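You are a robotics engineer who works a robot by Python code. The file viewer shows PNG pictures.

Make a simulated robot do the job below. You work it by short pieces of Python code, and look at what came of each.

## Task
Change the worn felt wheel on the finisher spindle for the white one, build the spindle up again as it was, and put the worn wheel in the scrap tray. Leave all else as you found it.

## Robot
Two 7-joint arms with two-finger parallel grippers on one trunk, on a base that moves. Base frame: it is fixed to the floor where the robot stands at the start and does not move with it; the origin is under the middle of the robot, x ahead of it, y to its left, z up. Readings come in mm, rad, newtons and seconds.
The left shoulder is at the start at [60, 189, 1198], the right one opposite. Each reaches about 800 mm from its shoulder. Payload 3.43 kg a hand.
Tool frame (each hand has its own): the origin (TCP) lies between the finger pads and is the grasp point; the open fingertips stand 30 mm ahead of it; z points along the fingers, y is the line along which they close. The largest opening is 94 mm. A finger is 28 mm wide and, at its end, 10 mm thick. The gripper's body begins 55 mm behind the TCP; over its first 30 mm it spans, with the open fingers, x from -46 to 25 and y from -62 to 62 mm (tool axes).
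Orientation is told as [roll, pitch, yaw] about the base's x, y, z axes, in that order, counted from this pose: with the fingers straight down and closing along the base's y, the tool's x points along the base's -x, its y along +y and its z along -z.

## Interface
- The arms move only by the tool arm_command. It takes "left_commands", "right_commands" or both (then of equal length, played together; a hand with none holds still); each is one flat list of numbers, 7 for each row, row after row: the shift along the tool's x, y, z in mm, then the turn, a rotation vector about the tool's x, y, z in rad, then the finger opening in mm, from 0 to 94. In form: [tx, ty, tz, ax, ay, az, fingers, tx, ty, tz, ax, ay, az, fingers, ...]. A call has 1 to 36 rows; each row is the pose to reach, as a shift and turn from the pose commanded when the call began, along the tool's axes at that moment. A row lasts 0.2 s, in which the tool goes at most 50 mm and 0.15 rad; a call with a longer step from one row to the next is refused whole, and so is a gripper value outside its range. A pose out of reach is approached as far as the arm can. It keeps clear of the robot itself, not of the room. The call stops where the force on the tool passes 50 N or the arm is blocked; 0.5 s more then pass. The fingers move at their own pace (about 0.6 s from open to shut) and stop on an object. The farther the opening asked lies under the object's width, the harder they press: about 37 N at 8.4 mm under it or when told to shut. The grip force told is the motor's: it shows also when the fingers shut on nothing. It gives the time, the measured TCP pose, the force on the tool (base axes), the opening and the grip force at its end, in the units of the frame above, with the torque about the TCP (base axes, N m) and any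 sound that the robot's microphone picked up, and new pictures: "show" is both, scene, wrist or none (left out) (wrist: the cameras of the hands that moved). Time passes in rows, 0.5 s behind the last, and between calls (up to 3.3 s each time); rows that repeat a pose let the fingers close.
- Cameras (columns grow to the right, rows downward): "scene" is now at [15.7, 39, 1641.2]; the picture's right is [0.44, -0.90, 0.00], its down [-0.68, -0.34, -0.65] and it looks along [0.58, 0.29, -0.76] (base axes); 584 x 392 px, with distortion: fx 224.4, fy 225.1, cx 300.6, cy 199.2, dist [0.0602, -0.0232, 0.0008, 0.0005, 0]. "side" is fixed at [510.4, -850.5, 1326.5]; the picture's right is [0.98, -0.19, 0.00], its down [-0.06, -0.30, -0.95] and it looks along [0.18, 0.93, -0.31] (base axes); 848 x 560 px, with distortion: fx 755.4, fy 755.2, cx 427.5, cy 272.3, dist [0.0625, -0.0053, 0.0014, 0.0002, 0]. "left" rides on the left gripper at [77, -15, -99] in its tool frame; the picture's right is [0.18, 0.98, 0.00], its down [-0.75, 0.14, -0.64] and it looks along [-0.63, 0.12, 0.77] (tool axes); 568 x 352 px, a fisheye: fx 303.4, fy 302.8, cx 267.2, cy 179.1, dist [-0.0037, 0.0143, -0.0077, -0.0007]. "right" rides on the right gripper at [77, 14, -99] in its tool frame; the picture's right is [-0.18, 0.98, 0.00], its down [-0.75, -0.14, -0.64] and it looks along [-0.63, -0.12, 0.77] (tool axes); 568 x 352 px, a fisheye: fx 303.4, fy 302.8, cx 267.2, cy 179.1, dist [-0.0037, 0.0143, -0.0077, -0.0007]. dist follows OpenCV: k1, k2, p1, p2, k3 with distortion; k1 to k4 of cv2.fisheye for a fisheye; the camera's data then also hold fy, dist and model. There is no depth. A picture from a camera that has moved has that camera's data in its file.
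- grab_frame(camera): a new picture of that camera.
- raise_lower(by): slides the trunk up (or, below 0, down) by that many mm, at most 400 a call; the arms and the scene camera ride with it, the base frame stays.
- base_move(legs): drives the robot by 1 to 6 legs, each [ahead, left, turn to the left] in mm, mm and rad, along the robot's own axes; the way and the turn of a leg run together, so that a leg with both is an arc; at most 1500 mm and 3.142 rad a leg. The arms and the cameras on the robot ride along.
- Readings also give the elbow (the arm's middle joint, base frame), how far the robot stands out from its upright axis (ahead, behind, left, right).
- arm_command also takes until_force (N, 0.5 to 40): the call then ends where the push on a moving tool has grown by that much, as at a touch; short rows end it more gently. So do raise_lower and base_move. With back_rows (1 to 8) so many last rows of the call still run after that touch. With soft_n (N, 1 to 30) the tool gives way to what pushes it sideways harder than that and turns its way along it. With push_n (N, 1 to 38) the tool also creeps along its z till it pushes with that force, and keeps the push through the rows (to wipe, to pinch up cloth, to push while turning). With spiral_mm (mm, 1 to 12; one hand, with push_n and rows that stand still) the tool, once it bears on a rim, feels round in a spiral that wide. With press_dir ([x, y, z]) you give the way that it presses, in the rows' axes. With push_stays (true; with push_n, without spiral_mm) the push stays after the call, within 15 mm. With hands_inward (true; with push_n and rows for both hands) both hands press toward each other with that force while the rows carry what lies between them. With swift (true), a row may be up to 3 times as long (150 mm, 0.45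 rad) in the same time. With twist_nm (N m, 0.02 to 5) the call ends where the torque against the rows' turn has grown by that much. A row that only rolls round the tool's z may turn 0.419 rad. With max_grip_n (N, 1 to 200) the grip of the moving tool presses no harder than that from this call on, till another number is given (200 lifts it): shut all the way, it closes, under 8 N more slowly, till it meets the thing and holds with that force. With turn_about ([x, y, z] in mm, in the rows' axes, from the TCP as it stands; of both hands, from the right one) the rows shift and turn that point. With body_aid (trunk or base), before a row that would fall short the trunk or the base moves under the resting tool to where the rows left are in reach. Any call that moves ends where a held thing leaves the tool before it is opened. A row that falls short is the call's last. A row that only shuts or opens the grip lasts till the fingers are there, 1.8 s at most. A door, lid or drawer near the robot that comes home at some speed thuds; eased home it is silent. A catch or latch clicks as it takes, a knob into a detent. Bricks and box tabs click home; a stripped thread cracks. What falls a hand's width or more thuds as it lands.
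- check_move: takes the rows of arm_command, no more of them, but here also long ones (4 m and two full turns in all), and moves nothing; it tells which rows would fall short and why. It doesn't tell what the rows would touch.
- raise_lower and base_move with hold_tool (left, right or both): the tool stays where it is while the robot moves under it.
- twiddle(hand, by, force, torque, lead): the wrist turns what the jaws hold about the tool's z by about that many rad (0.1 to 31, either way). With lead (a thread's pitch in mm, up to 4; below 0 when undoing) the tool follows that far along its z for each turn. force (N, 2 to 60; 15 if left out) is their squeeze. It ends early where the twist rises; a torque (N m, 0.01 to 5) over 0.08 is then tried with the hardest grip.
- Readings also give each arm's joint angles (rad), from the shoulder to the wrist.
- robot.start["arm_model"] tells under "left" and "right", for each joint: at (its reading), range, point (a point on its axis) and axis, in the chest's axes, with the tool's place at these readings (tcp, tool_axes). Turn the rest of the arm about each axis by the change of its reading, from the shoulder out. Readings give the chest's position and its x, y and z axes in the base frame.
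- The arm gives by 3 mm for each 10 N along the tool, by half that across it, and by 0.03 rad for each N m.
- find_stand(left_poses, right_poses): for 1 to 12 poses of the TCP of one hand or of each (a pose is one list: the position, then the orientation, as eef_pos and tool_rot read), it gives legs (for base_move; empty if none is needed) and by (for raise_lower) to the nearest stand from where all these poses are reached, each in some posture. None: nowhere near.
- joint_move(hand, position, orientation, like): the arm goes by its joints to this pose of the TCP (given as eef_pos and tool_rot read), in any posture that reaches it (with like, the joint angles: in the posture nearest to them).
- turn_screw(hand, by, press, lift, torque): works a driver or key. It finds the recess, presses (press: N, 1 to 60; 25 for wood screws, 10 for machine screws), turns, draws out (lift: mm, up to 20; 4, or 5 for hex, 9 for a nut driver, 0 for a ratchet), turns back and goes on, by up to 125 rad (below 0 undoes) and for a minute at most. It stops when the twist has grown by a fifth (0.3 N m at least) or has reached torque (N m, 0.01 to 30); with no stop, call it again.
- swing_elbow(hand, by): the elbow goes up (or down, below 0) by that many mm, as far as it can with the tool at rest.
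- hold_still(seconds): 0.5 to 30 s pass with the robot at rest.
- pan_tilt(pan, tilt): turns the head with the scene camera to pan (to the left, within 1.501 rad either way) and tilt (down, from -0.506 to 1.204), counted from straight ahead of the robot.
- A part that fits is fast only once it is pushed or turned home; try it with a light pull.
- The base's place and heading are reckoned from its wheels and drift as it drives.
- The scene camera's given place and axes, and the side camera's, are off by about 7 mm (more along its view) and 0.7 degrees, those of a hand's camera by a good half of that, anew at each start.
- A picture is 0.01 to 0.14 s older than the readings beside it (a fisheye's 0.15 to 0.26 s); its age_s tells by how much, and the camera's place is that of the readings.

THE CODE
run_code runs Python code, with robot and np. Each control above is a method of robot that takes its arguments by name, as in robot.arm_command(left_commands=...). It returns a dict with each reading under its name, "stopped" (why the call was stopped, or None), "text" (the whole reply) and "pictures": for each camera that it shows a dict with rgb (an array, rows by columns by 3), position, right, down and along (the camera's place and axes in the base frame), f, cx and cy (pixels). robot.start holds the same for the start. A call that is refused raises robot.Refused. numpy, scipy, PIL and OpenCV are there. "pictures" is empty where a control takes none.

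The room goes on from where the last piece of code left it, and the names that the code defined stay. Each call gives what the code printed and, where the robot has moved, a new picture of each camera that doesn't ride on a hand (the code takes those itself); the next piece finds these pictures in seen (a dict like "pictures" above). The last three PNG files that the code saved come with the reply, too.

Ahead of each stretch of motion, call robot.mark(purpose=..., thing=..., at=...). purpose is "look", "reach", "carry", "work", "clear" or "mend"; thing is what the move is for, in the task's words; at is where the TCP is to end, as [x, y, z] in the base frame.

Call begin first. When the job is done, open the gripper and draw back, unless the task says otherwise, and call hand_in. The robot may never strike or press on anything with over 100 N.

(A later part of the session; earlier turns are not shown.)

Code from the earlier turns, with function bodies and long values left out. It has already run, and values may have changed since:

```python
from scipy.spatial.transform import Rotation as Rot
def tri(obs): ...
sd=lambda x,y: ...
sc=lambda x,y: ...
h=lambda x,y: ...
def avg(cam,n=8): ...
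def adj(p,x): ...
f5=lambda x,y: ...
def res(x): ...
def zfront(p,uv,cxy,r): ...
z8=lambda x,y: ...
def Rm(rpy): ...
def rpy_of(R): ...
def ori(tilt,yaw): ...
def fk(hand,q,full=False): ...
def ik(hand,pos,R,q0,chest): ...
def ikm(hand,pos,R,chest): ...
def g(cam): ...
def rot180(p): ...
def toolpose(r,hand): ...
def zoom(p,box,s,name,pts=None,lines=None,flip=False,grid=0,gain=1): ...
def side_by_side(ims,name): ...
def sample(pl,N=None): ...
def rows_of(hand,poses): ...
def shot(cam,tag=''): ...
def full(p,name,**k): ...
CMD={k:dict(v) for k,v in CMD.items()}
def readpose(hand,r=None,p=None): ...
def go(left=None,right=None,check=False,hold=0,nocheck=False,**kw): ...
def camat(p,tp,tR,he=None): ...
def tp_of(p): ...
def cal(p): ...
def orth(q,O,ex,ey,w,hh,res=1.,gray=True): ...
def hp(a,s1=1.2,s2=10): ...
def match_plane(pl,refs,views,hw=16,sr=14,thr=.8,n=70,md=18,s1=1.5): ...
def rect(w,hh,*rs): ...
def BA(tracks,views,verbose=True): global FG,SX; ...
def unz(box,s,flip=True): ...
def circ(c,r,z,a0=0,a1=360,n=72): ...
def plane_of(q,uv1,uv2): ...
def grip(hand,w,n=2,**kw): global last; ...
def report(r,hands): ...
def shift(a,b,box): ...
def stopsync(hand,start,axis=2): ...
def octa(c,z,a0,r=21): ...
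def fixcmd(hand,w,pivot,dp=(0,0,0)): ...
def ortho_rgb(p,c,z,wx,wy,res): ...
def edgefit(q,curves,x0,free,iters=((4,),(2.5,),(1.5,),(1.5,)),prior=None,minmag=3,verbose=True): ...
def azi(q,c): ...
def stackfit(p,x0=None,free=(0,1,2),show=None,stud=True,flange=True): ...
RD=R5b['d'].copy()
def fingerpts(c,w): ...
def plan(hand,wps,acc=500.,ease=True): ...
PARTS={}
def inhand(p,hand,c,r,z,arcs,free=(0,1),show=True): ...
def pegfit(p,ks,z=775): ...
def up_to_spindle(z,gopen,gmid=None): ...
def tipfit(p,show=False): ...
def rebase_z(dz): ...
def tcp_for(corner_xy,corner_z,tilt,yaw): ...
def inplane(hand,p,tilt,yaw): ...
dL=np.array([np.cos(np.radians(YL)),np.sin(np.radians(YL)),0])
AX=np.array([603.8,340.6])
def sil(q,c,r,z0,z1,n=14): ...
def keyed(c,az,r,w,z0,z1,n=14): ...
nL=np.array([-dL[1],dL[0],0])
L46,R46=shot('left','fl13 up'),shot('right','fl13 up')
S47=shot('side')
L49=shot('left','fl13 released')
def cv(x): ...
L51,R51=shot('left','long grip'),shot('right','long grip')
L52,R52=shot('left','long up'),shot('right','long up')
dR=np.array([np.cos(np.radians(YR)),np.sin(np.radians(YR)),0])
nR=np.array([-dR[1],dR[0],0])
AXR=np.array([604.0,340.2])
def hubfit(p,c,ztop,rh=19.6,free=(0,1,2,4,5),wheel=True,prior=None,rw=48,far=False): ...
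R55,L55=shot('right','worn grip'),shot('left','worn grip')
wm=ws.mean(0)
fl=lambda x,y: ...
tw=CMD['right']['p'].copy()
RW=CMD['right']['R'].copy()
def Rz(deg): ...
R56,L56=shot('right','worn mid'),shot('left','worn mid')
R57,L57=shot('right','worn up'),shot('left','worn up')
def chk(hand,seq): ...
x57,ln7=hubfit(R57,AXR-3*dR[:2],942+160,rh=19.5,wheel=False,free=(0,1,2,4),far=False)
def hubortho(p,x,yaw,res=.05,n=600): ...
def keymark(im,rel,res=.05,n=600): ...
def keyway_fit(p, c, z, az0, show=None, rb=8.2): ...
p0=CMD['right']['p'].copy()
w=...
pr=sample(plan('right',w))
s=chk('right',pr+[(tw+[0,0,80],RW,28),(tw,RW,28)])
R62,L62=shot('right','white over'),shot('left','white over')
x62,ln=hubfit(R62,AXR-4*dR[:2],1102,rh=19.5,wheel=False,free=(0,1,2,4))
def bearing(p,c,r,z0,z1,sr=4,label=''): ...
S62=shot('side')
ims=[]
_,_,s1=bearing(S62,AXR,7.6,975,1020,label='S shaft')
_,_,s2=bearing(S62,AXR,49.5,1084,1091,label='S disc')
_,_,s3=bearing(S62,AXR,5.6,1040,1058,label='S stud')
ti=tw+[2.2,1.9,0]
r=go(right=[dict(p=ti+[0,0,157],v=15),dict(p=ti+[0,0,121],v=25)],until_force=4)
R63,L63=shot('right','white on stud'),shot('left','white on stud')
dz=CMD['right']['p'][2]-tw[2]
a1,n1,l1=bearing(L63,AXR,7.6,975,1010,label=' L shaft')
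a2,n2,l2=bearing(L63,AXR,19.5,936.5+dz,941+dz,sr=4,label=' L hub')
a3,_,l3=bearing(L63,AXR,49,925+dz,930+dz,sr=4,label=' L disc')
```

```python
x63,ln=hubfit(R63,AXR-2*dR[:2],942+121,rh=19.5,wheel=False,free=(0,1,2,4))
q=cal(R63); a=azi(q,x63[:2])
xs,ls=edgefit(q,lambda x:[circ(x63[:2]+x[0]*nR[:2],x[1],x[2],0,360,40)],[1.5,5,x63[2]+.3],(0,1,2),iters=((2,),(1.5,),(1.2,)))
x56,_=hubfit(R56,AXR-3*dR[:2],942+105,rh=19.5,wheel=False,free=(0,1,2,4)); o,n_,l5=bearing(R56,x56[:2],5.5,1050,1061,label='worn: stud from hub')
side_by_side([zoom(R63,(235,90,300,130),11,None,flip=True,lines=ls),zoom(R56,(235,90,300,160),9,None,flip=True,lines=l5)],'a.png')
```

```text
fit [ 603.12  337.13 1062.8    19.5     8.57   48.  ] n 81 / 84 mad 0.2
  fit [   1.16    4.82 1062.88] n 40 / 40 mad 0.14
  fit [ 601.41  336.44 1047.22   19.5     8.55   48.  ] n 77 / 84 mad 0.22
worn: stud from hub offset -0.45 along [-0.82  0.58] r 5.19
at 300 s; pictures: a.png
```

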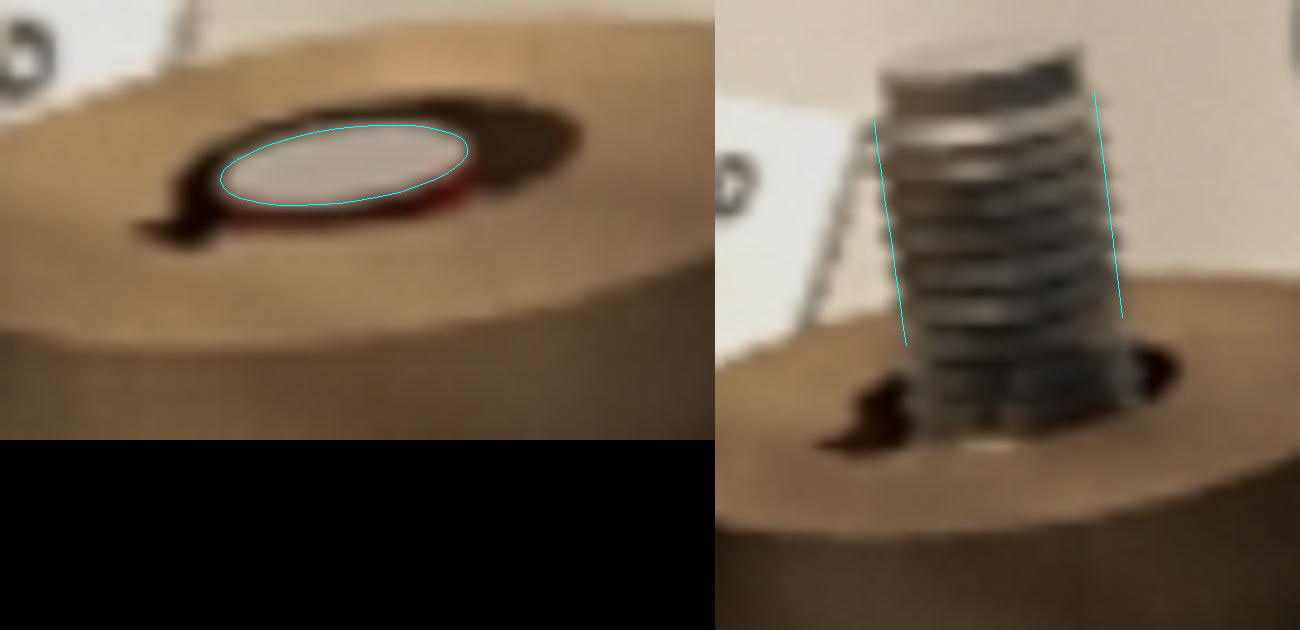

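```python
ti=ti+1.35*nR+.3*dR
r=go(right=[dict(p=ti+[0,0,120],v=8),dict(p=ti+[0,0,103],v=10,ease=False)],until_force=5)
if r['stopped']: stopsync('right',None)
print(CMD['right']['p'][2]-tw[2])
R64,L64=shot('right','white key'),shot('left','white key')
side_by_side([zoom(R64,(160,30,370,180),4,None,flip=True,gain=1.1),zoom(L64,(40,10,190,160),4.5,None,flip=True)],'a.png')
```

```text
right t=302.3 cmd [ 599.27  332.8  1066.29] read-cmd [-1.97 -1.5  -0.19] rot [-6.  1. -2.] F [ 1.   0.4 -0.6] T [-0.04  0.03  0.04] w 38.6 gf 37.4
103.00000000000011
at 302 s; pictures: scene, side, a.png
```

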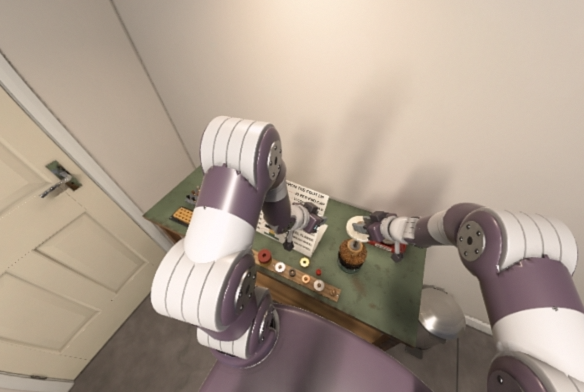

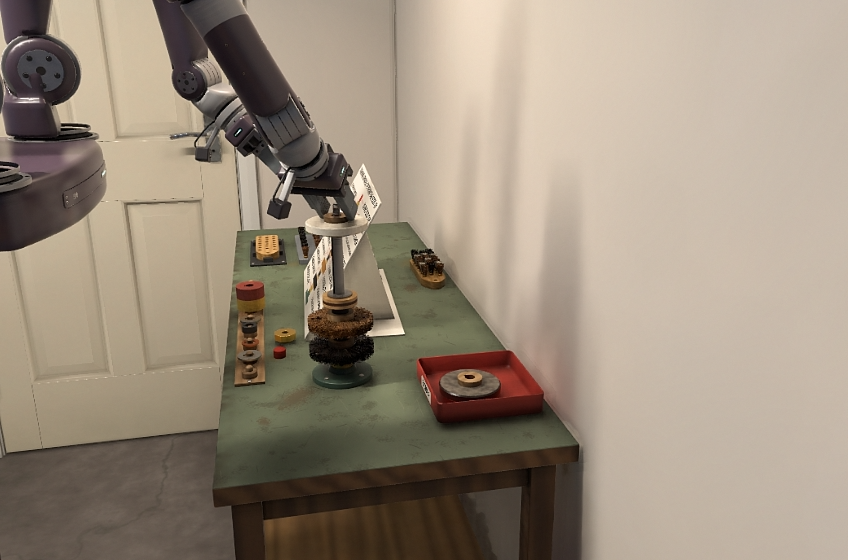

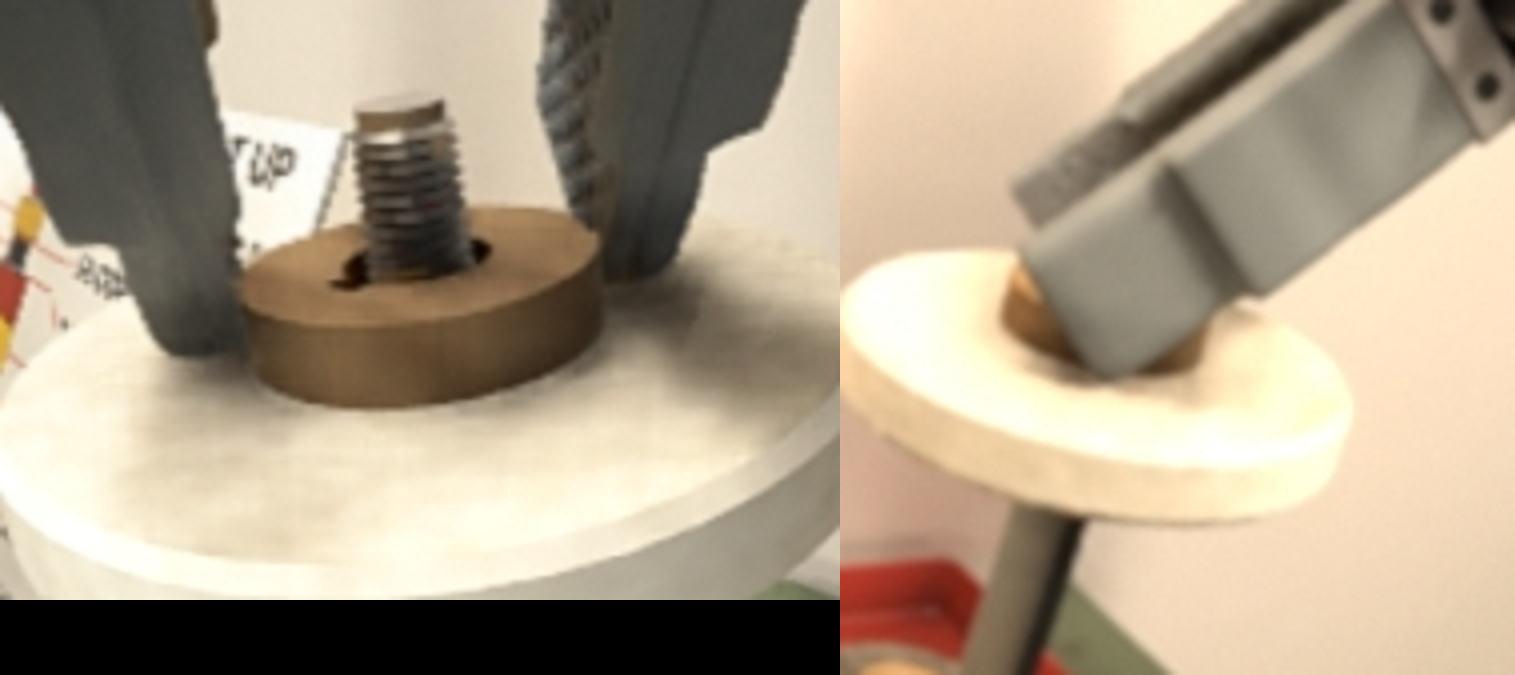

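```python
r=go(right=[dict(p=ti+[0,0,6],v=25),dict(p=ti+[0,0,-4],v=10,ease=False)],until_force=6)
if r['stopped']: stopsync('right',None)
print(CMD['right']['p'][2]-tw[2])
R65=shot('right','white seated'); S65=shot('side')
side_by_side([zoom(p,(140,0,390,230),3,None,flip=True,gain=1.1) for p in(R55,R65)],'a.png')
side_by_side([zoom(p,(295,240,385,325),8,None,gain=1.2) for p in(S47,S65)],'b.png')
```

```text
right t=307.9 cmd [599.27 332.8  959.29] read-cmd [-1.07 -1.8   4.91] rot [-2.  1. -2.] F [ 1.  -0.1 -0.1] T [0.   0.02 0.02] w 38.6 gf 36.9
  STOP: stopped in row 25 (right hand): the force on the tool changed by as much as was asked; the commanded pose now lies on the row's line, as far along as the tool got | stopped in row 25 (right hand): the force on the tool changed by as much as was asked; the commanded pose now lies on the row's line, as far along as the tool got
  synced [599.27 332.8  964.98] [598.2 331.  964.2] [597.58 332.23 965.75]
1.687664289769259
at 308 s; pictures: scene, side, a.png, b.png
```

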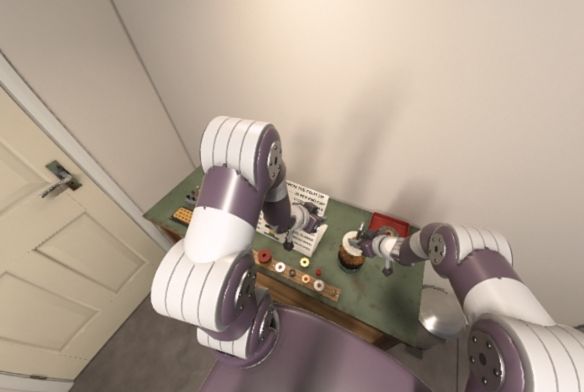

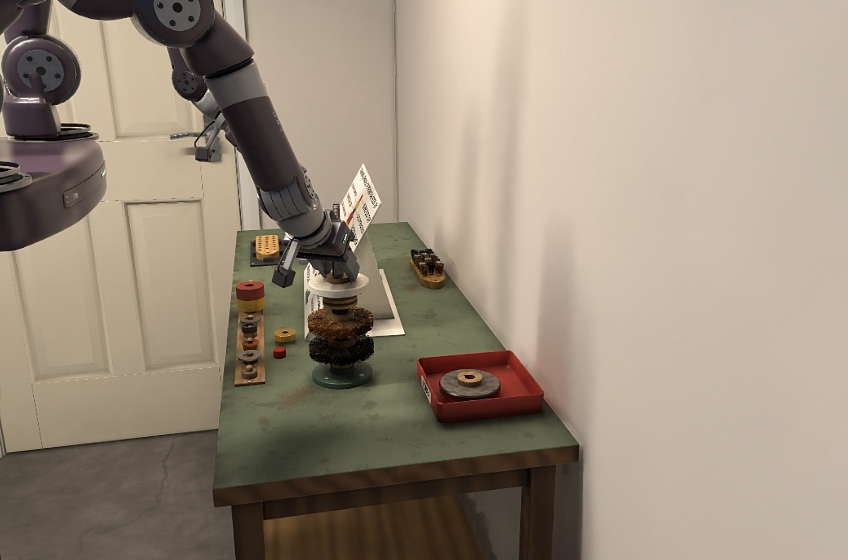

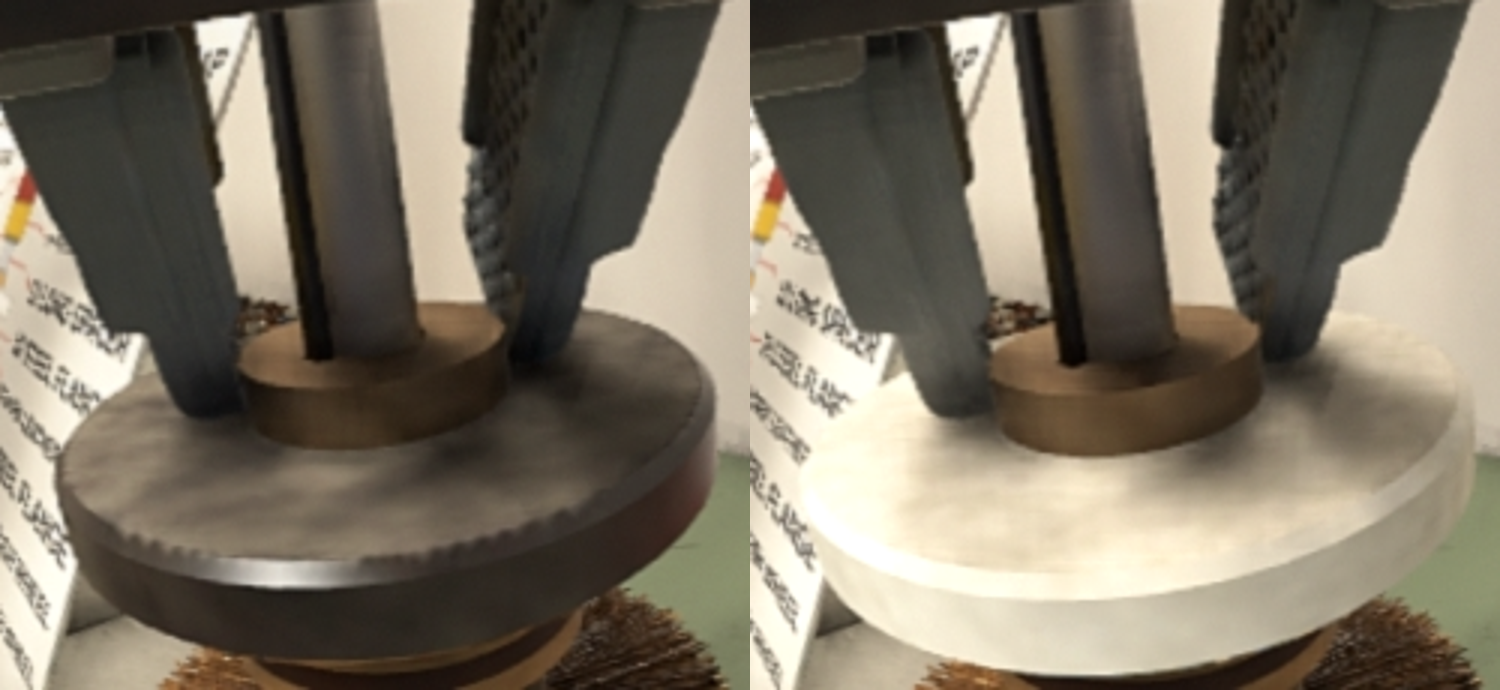

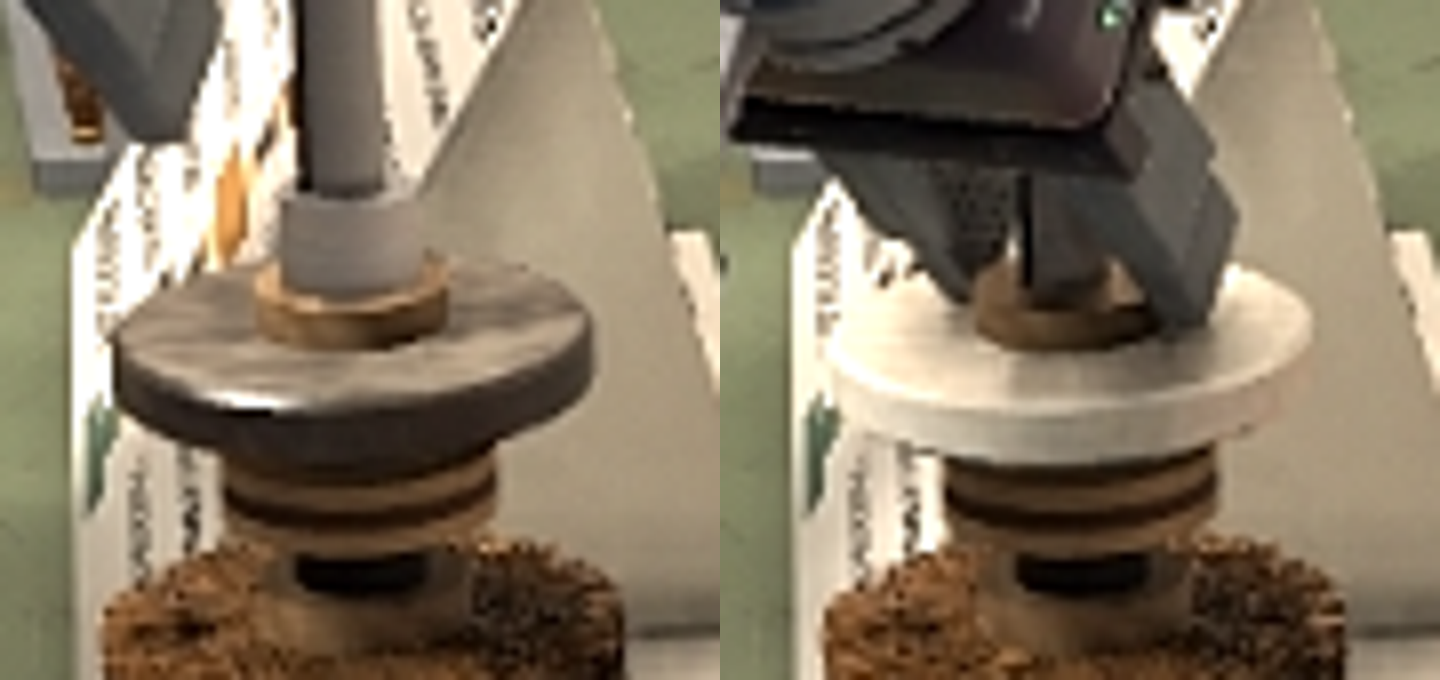

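```python
robot.mark(purpose='clear',thing='white felt wheel',at=[519,197,1050])
grip('right',58,n=1)
p0=CMD['right']['p'].copy(); ts=PARTS['long']['pick']['p']
RWAIT=Rot.from_rotvec(wm*np.array([.85,.85,.5])).as_matrix()@(np.array([519,197,1050.])-tw)+tw
wr=[dict(p=p0-8*dR+[0,0,8],v=80,b=6),dict(p=p0-70*dR+[0,0,20],v=200,b=30),dict(p=RWAIT,g=70,v=200)]
wl=[dict(p=CMD['left']['p']+[6,-15,3],v=35,b=8),dict(p=ts+[0,0,136],v=140,b=6),dict(p=ts+[0,0,128],v=40)]
robot.mark(purpose='carry',thing='long spacer',at=[float(v) for v in ts])
r=go(wl,wr); print(r['chest position'])
L66,R66=shot('left','long over'),shot('right','long over')
side_by_side([zoom(p,(225,20,325,180),5,None,flip=True,gain=1.0) for p in(L52,L66)],'a.png')
side_by_side([zoom(p,(235,30,335,230),5,None,flip=True,gain=1.2) for p in(R52,R66)],'b.png')
```

```text
right t=308.4 cmd [599.27 332.8  964.98] read-cmd [-1.27 -1.5  -0.68] rot [-2.  1. -3.] F [-0.3  0.2  0.7] T [ 0.04  0.   -0.03] w 58.6 gf 0.1
left t=311.6 cmd [ 592.96  342.79 1105.61] read-cmd [0.14 0.21 0.19] rot [-1.  1. -0.] F [ 0.6 -0.6 -0.1] T [-0.01  0.   -0.02] w 27.3 gf 36.5
right t=311.6 cmd [ 518.53  197.18 1049.85] read-cmd [-0.13 -1.68 -0.15] rot [-0. -4.  4.] F [ 0.4  0.  -0.3] T [ 0.01  0.01 -0.01] w 69.7 gf 0.0
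[108.1, 292.0, 1264.6]
at 312 s; pictures: scene, side, a.png, b.png
```

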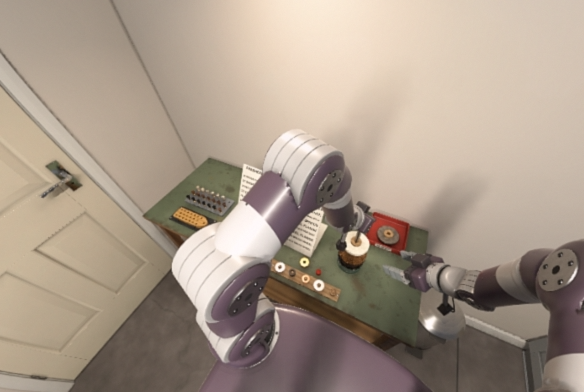

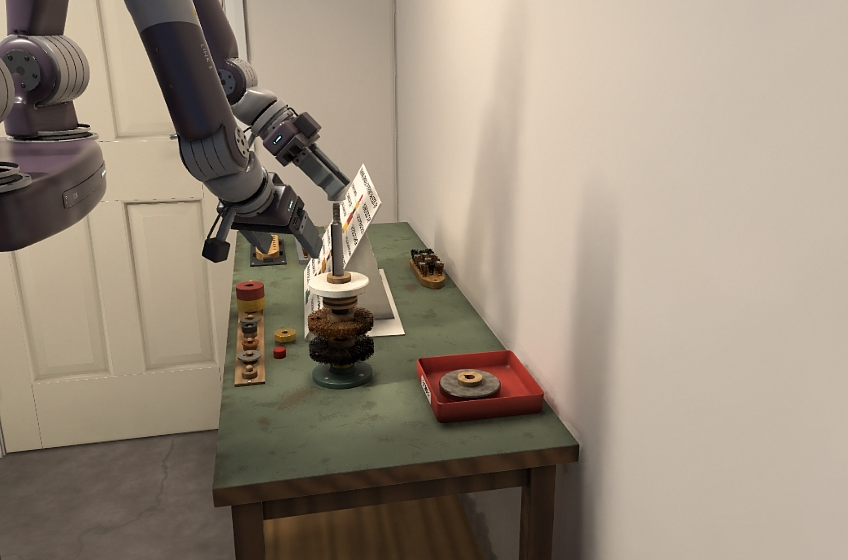

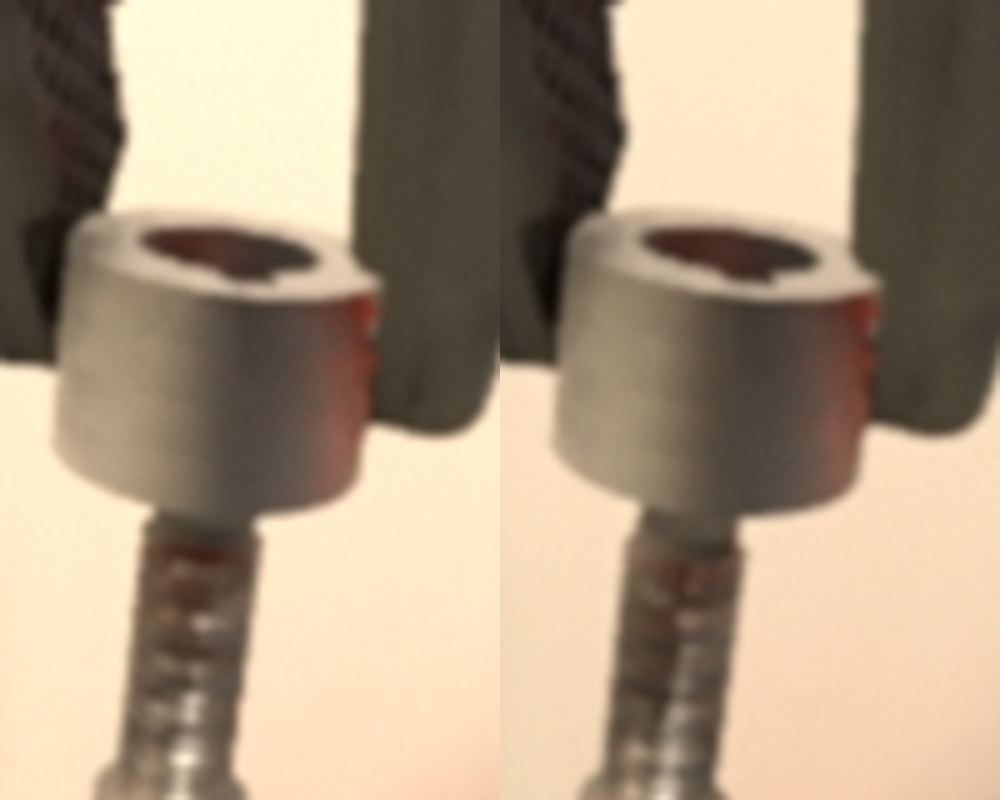

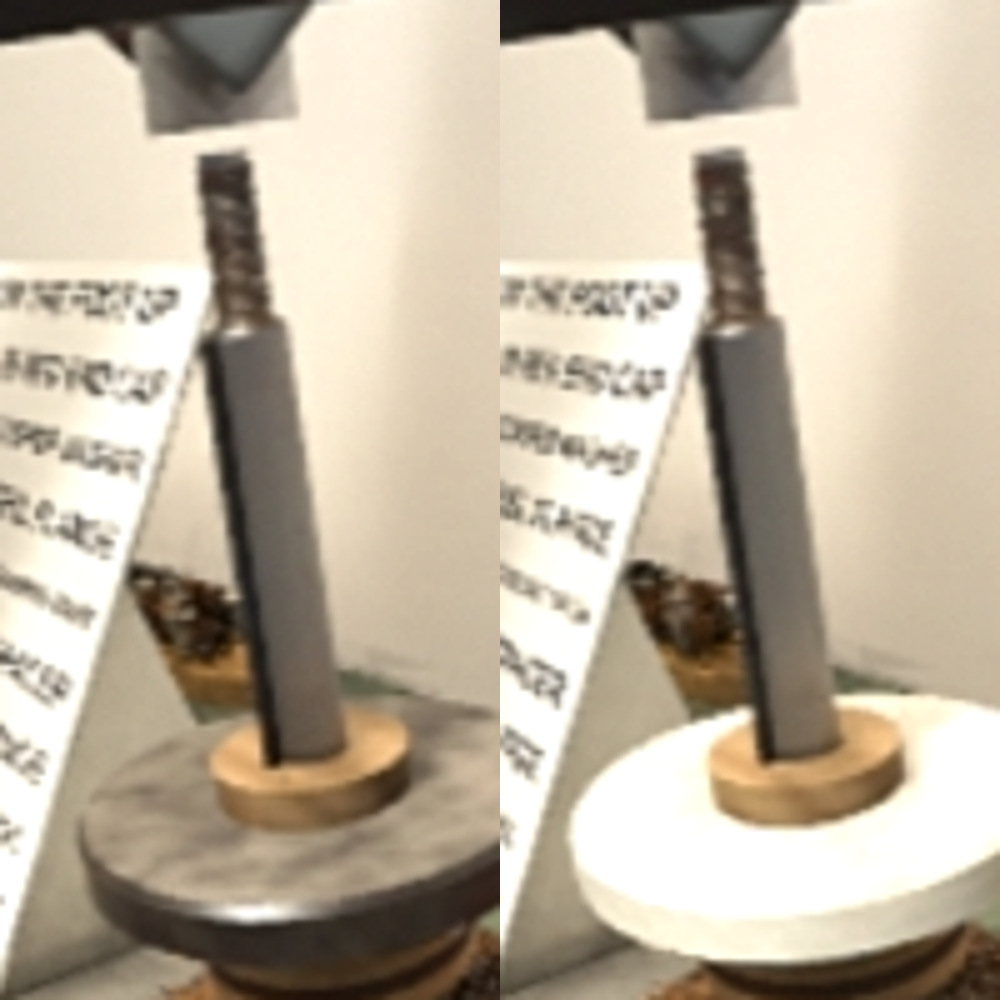

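```python
def bearing(p,c,r,z0,z1,sr=4,label=None):
    if p['cam']=='right' and p['tag']!='' and np.linalg.norm(p['cmd']['right']['p']-RWAIT)<3: p=dict(p,d=RD if p['r']['clock']<268 else np.zeros(6))
    q=cal(p); v=np.array(c)-q['position'][:2]; v/=np.linalg.norm(v); nn=np.array([-v[1],v[0]])
    x,ln=edgefit(q,lambda x:sil(q,np.array(c)+x[0]*nn,x[1],z0,z1,10),[0,r],(0,1),prior=[20,3],iters=((sr,),(2,),(1.5,)),verbose=False,minmag=1.5)
    if label: print(label,'offset',round(x[0],2),'along',nn,'r',round(x[1],2))
    return x[0],nn,ln
def offset2(Lp_,Rp_,r,z0,z1,zs=(1040,1056)):
    A=[];b=[]
    for p in(Lp_,Rp_):
        s,nn,_=bearing(p,AX,5.5,*zs,sr=6,label=' '+p['cam']+' stud'); t,_,_=bearing(p,AX+s*nn,r,z0,z1,sr=4,label=' '+p['cam']+' part'); A.append(nn); b.append(t)
    o=np.linalg.solve(A,b); print('offset',o); return o
o0=offset2(L52,R52,13.9,1070.5,1074); o1=offset2(L66,R66,13.9,1072.5,1076)
```

```text
left stud offset -2.35 along [0.16 0.99] r 5.62
 left part offset 0.74 along [0.18 0.98] r 14.12
 right stud offset -0.01 along [-0.84  0.54] r 5.11
 right part offset -1.0 along [-0.84  0.54] r 14.27
offset [1.51 0.5 ]
 left stud offset -0.93 along [0.16 0.99] r 5.63
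 left part offset -0.61 along [0.17 0.99] r 14.15
 right stud offset 0.57 along [-0.84  0.54] r 5.03
 right part offset -1.8 along [-0.84  0.54] r 14.12
offset [ 1.58 -0.88]
at 312 s; pictures: none, as the robot has not moved
```

```python
tl=ts+[-1.1,.9,0]
r=go([dict(p=tl+[0,0,125],v=15),dict(p=tl+[0,0,91],v=25)],until_force=4)
assert not r['stopped']
L67,R67=shot('left','long on stud'),shot('right','long on stud')
A=[];b=[]
s,nn,l1=bearing(L67,AX,5.5,1056,1061,label='L stud'); t,_,l2=bearing(L67,AX+s*nn,13.9,1034,1039,label='L part'); s2,_,l3=bearing(L67,AX+s*nn,7.6,1005,1020,label='L shaft')
s,nn,k1=bearing(R67,AX,8.5,990,1020,label='R shaft+key'); t,_,k2=bearing(R67,AX,13.9,1034,1040,label='R part'); bearing(R66,AX,5.5,1035,1050,label='R stud')
side_by_side([zoom(L67,(225,20,325,180),5,None,flip=True,lines=l1+l2+l3),zoom(R67,(255,120,335,220),8,None,flip=True,lines=k1+k2)],'a.png')
```

```text
left t=313.7 cmd [ 591.86  343.69 1068.61] read-cmd [ 0.74  0.91 -0.31] rot [-1.  1. -0.] F [ 0.2 -0.4  0.1] T [0.01 0.01 0.01] w 27.3 gf 37.1
L stud offset -1.34 along [0.17 0.99] r 5.1
L part offset 0.45 along [0.18 0.98] r 14.31
L shaft offset -0.12 along [0.18 0.98] r 7.77
R shaft+key offset 0.73 along [-0.84  0.54] r 8.46
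R part offset -0.02 along [-0.84  0.54] r 14.29
R stud offset 0.57 along [-0.84  0.54] r 5.11
at 314 s; pictures: scene, side, a.png
```

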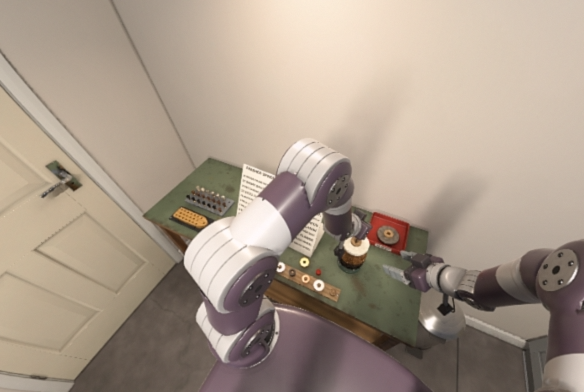

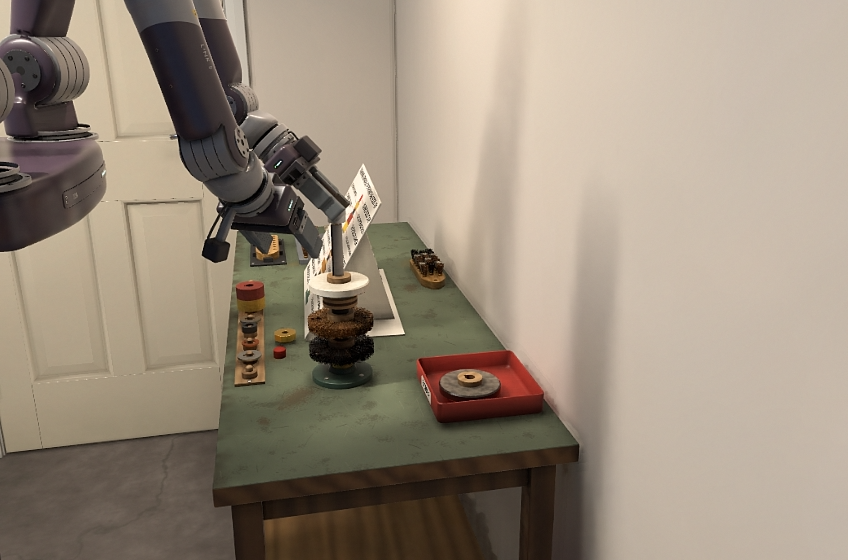

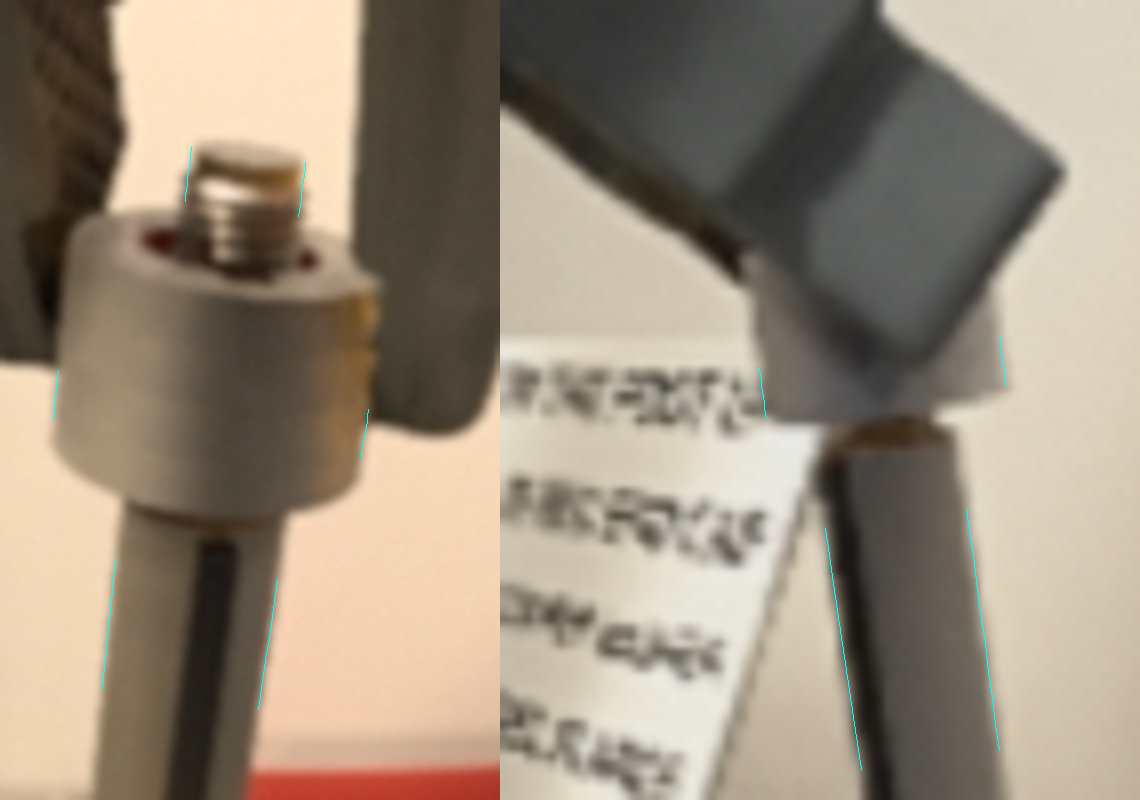

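```python
tl=tl+[-.35,-.5,0]
r=go([dict(p=tl+[0,0,90],v=8),dict(p=tl+[0,0,78],v=12),dict(p=(tl+ts)/2+[0,0,6],v=25),dict(p=(tl+ts)/2+[0,0,-4],v=10,ease=False)],until_force=6)
if r['stopped']: stopsync('left',None)
print(CMD['left']['p'][2]-ts[2])
L68,R68=shot('left','long seated'),shot('right','long seated')
side_by_side([zoom(p,(190,40,360,230),3.5,None,flip=True,gain=1.0) for p in(L51,L68)],'a.png')
```

```text
left t=319.6 cmd [592.24 342.99 973.61] read-cmd [0.16 0.01 5.39] rot [-1.  2. -0.] F [-1.5 -2.6  0.2] T [ 0.    0.05 -0.04] w 27.3 gf 36.8
  STOP: stopped in row 26 (left hand): the force on the tool changed by as much as was asked; the commanded pose now lies on the row's line, as far along as the tool got | stopped in row 26 (left hand): the force on the tool changed by as much as was asked; the commanded pose now lies on the row's line, as far along as the tool got
  synced [592.24 342.99 978.35] [592.4 343.  979. ] [591.81 343.66 977.7 ]
0.7348618479809375
at 320 s; pictures: scene, side, a.png
```

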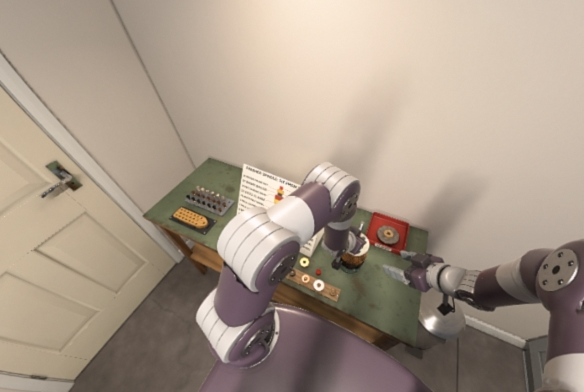

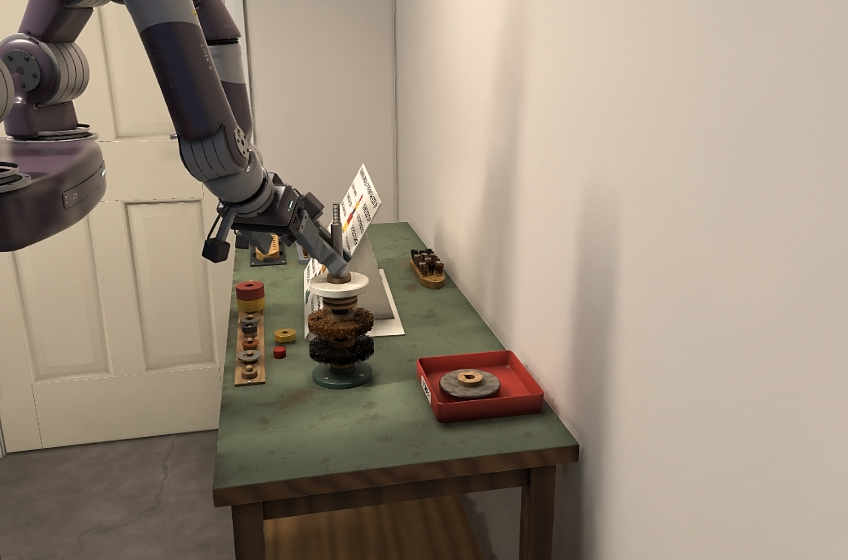

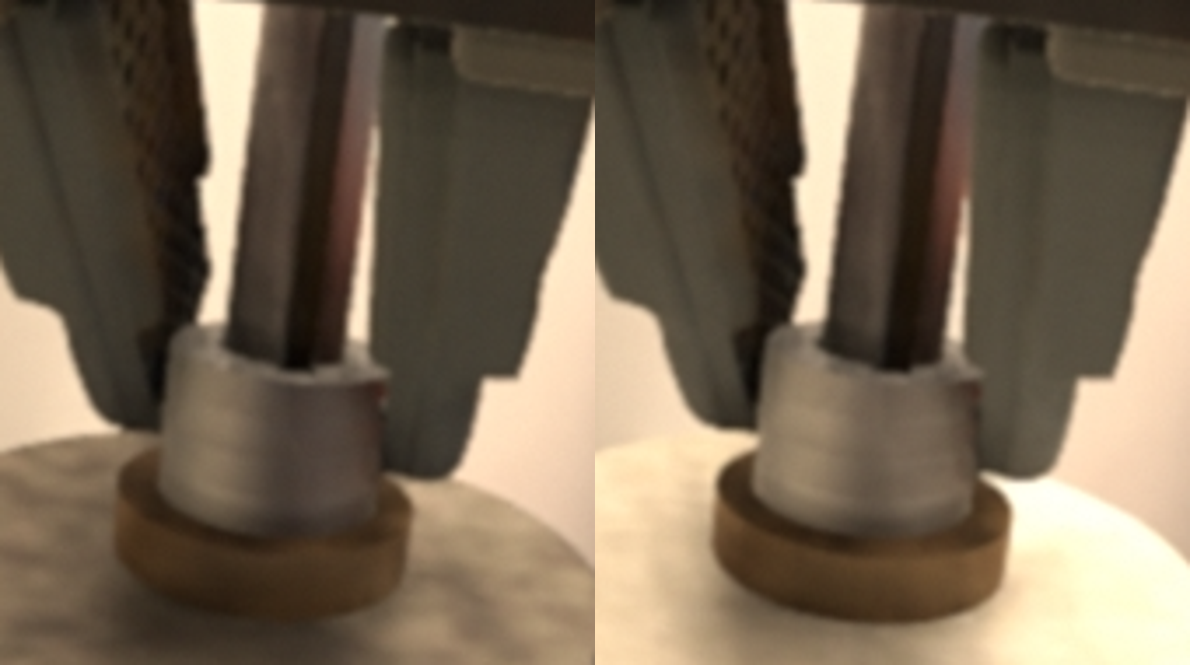

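```python
CMD['left']['p'][2]=977.9
robot.mark(purpose='clear',thing='long spacer',at=[float(v) for v in ts-60*dL])
grip('left',44,n=1)
p0=CMD['left']['p'].copy(); pp=PARTS['fl13']['put']['p']
robot.mark(purpose='reach',thing='lower steel flange',at=[float(v) for v in pp])
go([dict(p=p0-22*dL+[0,0,6],v=120,b=10),dict(p=p0-100*dL+[0,0,8],b=45,v=220,g=52),dict(p=pp+[0,0,45],b=25,v=220),dict(p=pp+[0,0,0],v=90)])
L69=shot('left','fl13 repick')
print(shift(L49,L69,(215,55,320,105)),shift(L49,L69,(130,50,200,110)))
side_by_side([zoom(p,(190,30,350,170),4.5,None,flip=True,gain=1.2) for p in(L49,L69)],'a.png')
```

```text
left t=320.2 cmd [592.24 342.99 977.9 ] read-cmd [ 0.66  1.51 -0.6 ] rot [-2.  1. -2.] F [ 1.1  0.1 -0.4] T [-0.01 -0.01  0.02] w 44.6 gf 0.1
left t=323.1 cmd [436.   420.27 802.8 ] read-cmd [ 1.4   1.73 -0.4 ] rot [-0.  4. -2.] F [-0.1  0.5  0.3] T [ 0.04 -0.02 -0.01] w 51.6 gf 0.1
(array([-2.16, -0.06]), 0.962) (array([-4.47,  0.47]), 0.977)
at 323 s; pictures: scene, side, a.png
```

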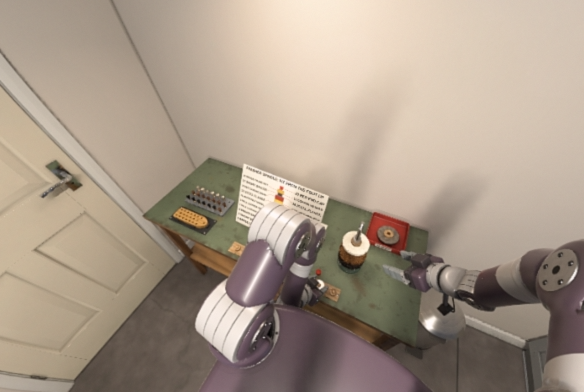

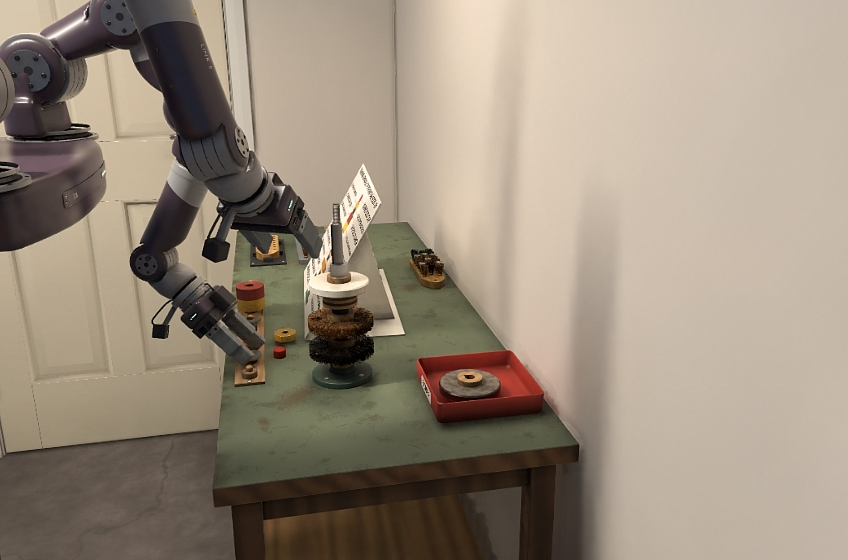

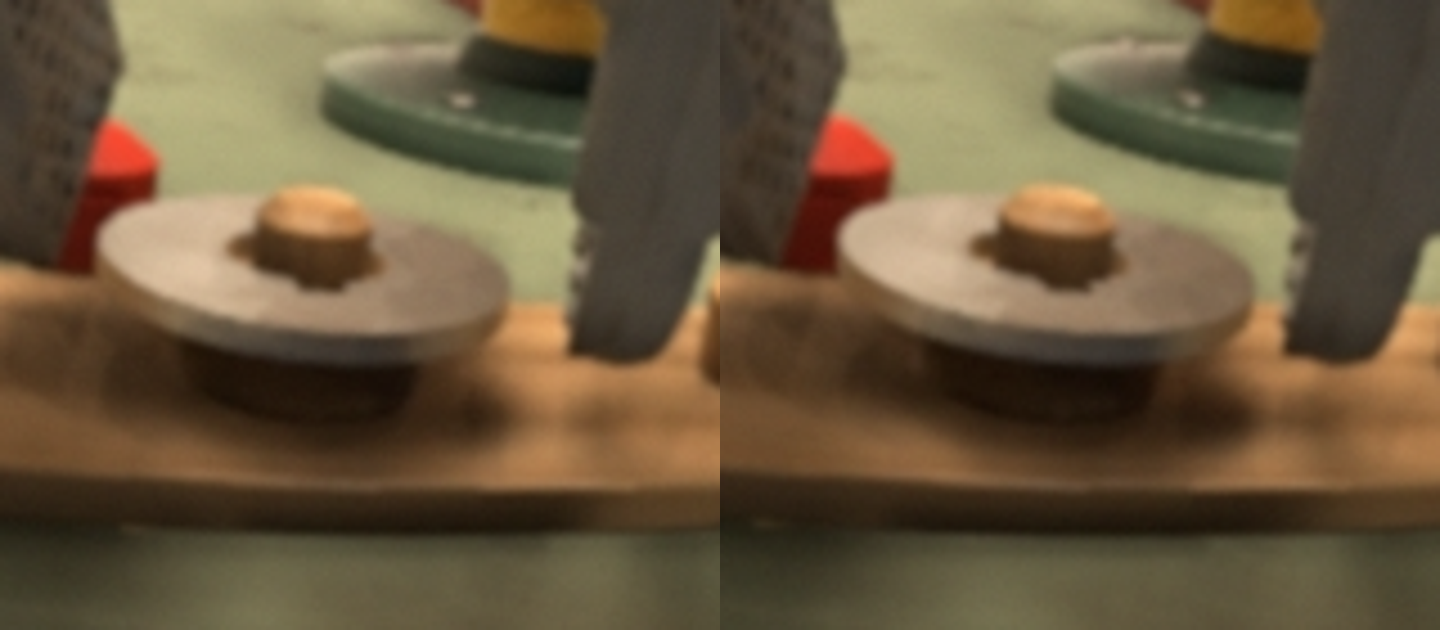

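```python
go([dict(p=pp-1.8*nL,g=46,v=12,ease=False)])
grip('left',30)
L70=shot('left','fl13 regrip'); p0=CMD['left']['p'].copy(); tg=PARTS['fl13']['pick']['p']
robot.mark(purpose='carry',thing='lower steel flange',at=[float(v) for v in tg])
tf=tg+[-1.0,.3,0]
go([dict(p=p0+[0,0,14],v=50),dict(p=p0+[0,0,70],v=200,b=35),dict(p=tf-60*dL+[0,0,118],b=35,v=220),dict(p=tf+[0,0,116],v=130,b=6),dict(p=tf+[0,0,108],v=40)])
L71,R71=shot('left','fl13 over'),shot('right','fl13 over')
side_by_side([zoom(p,(205,20,335,150),5,None,flip=True,gain=1.0) for p in(L46,L71)],'a.png')
side_by_side([zoom(p,(255,150,335,230),8,None,flip=True,gain=1.0) for p in(R46,R71)],'b.png')
```

```text
left t=323.9 cmd [435.44 418.56 802.8 ] read-cmd [-0.94  1.14  0.4 ] rot [ 0.  6. -0.] F [ 0.2 -0.8  0.1] T [0.01 0.02 0.  ] w 45.5 gf 0.1
left t=324.7 cmd [435.44 418.56 802.8 ] read-cmd [-0.54  0.84  0.  ] rot [ 5. -1. -1.] F [-0.9 -0.1  2.3] T [0.06 0.   0.01] w 40.2 gf 37.3
left t=328.1 cmd [ 591.6   343.58 1097.31] read-cmd [ 0.2   0.32 -0.11] rot [-4. -3. -1.] F [-0.2  0.4 -1.1] T [-0.01  0.04 -0.03] w 40.2 gf 37.3
at 328 s; pictures: scene, side, a.png, b.png
```

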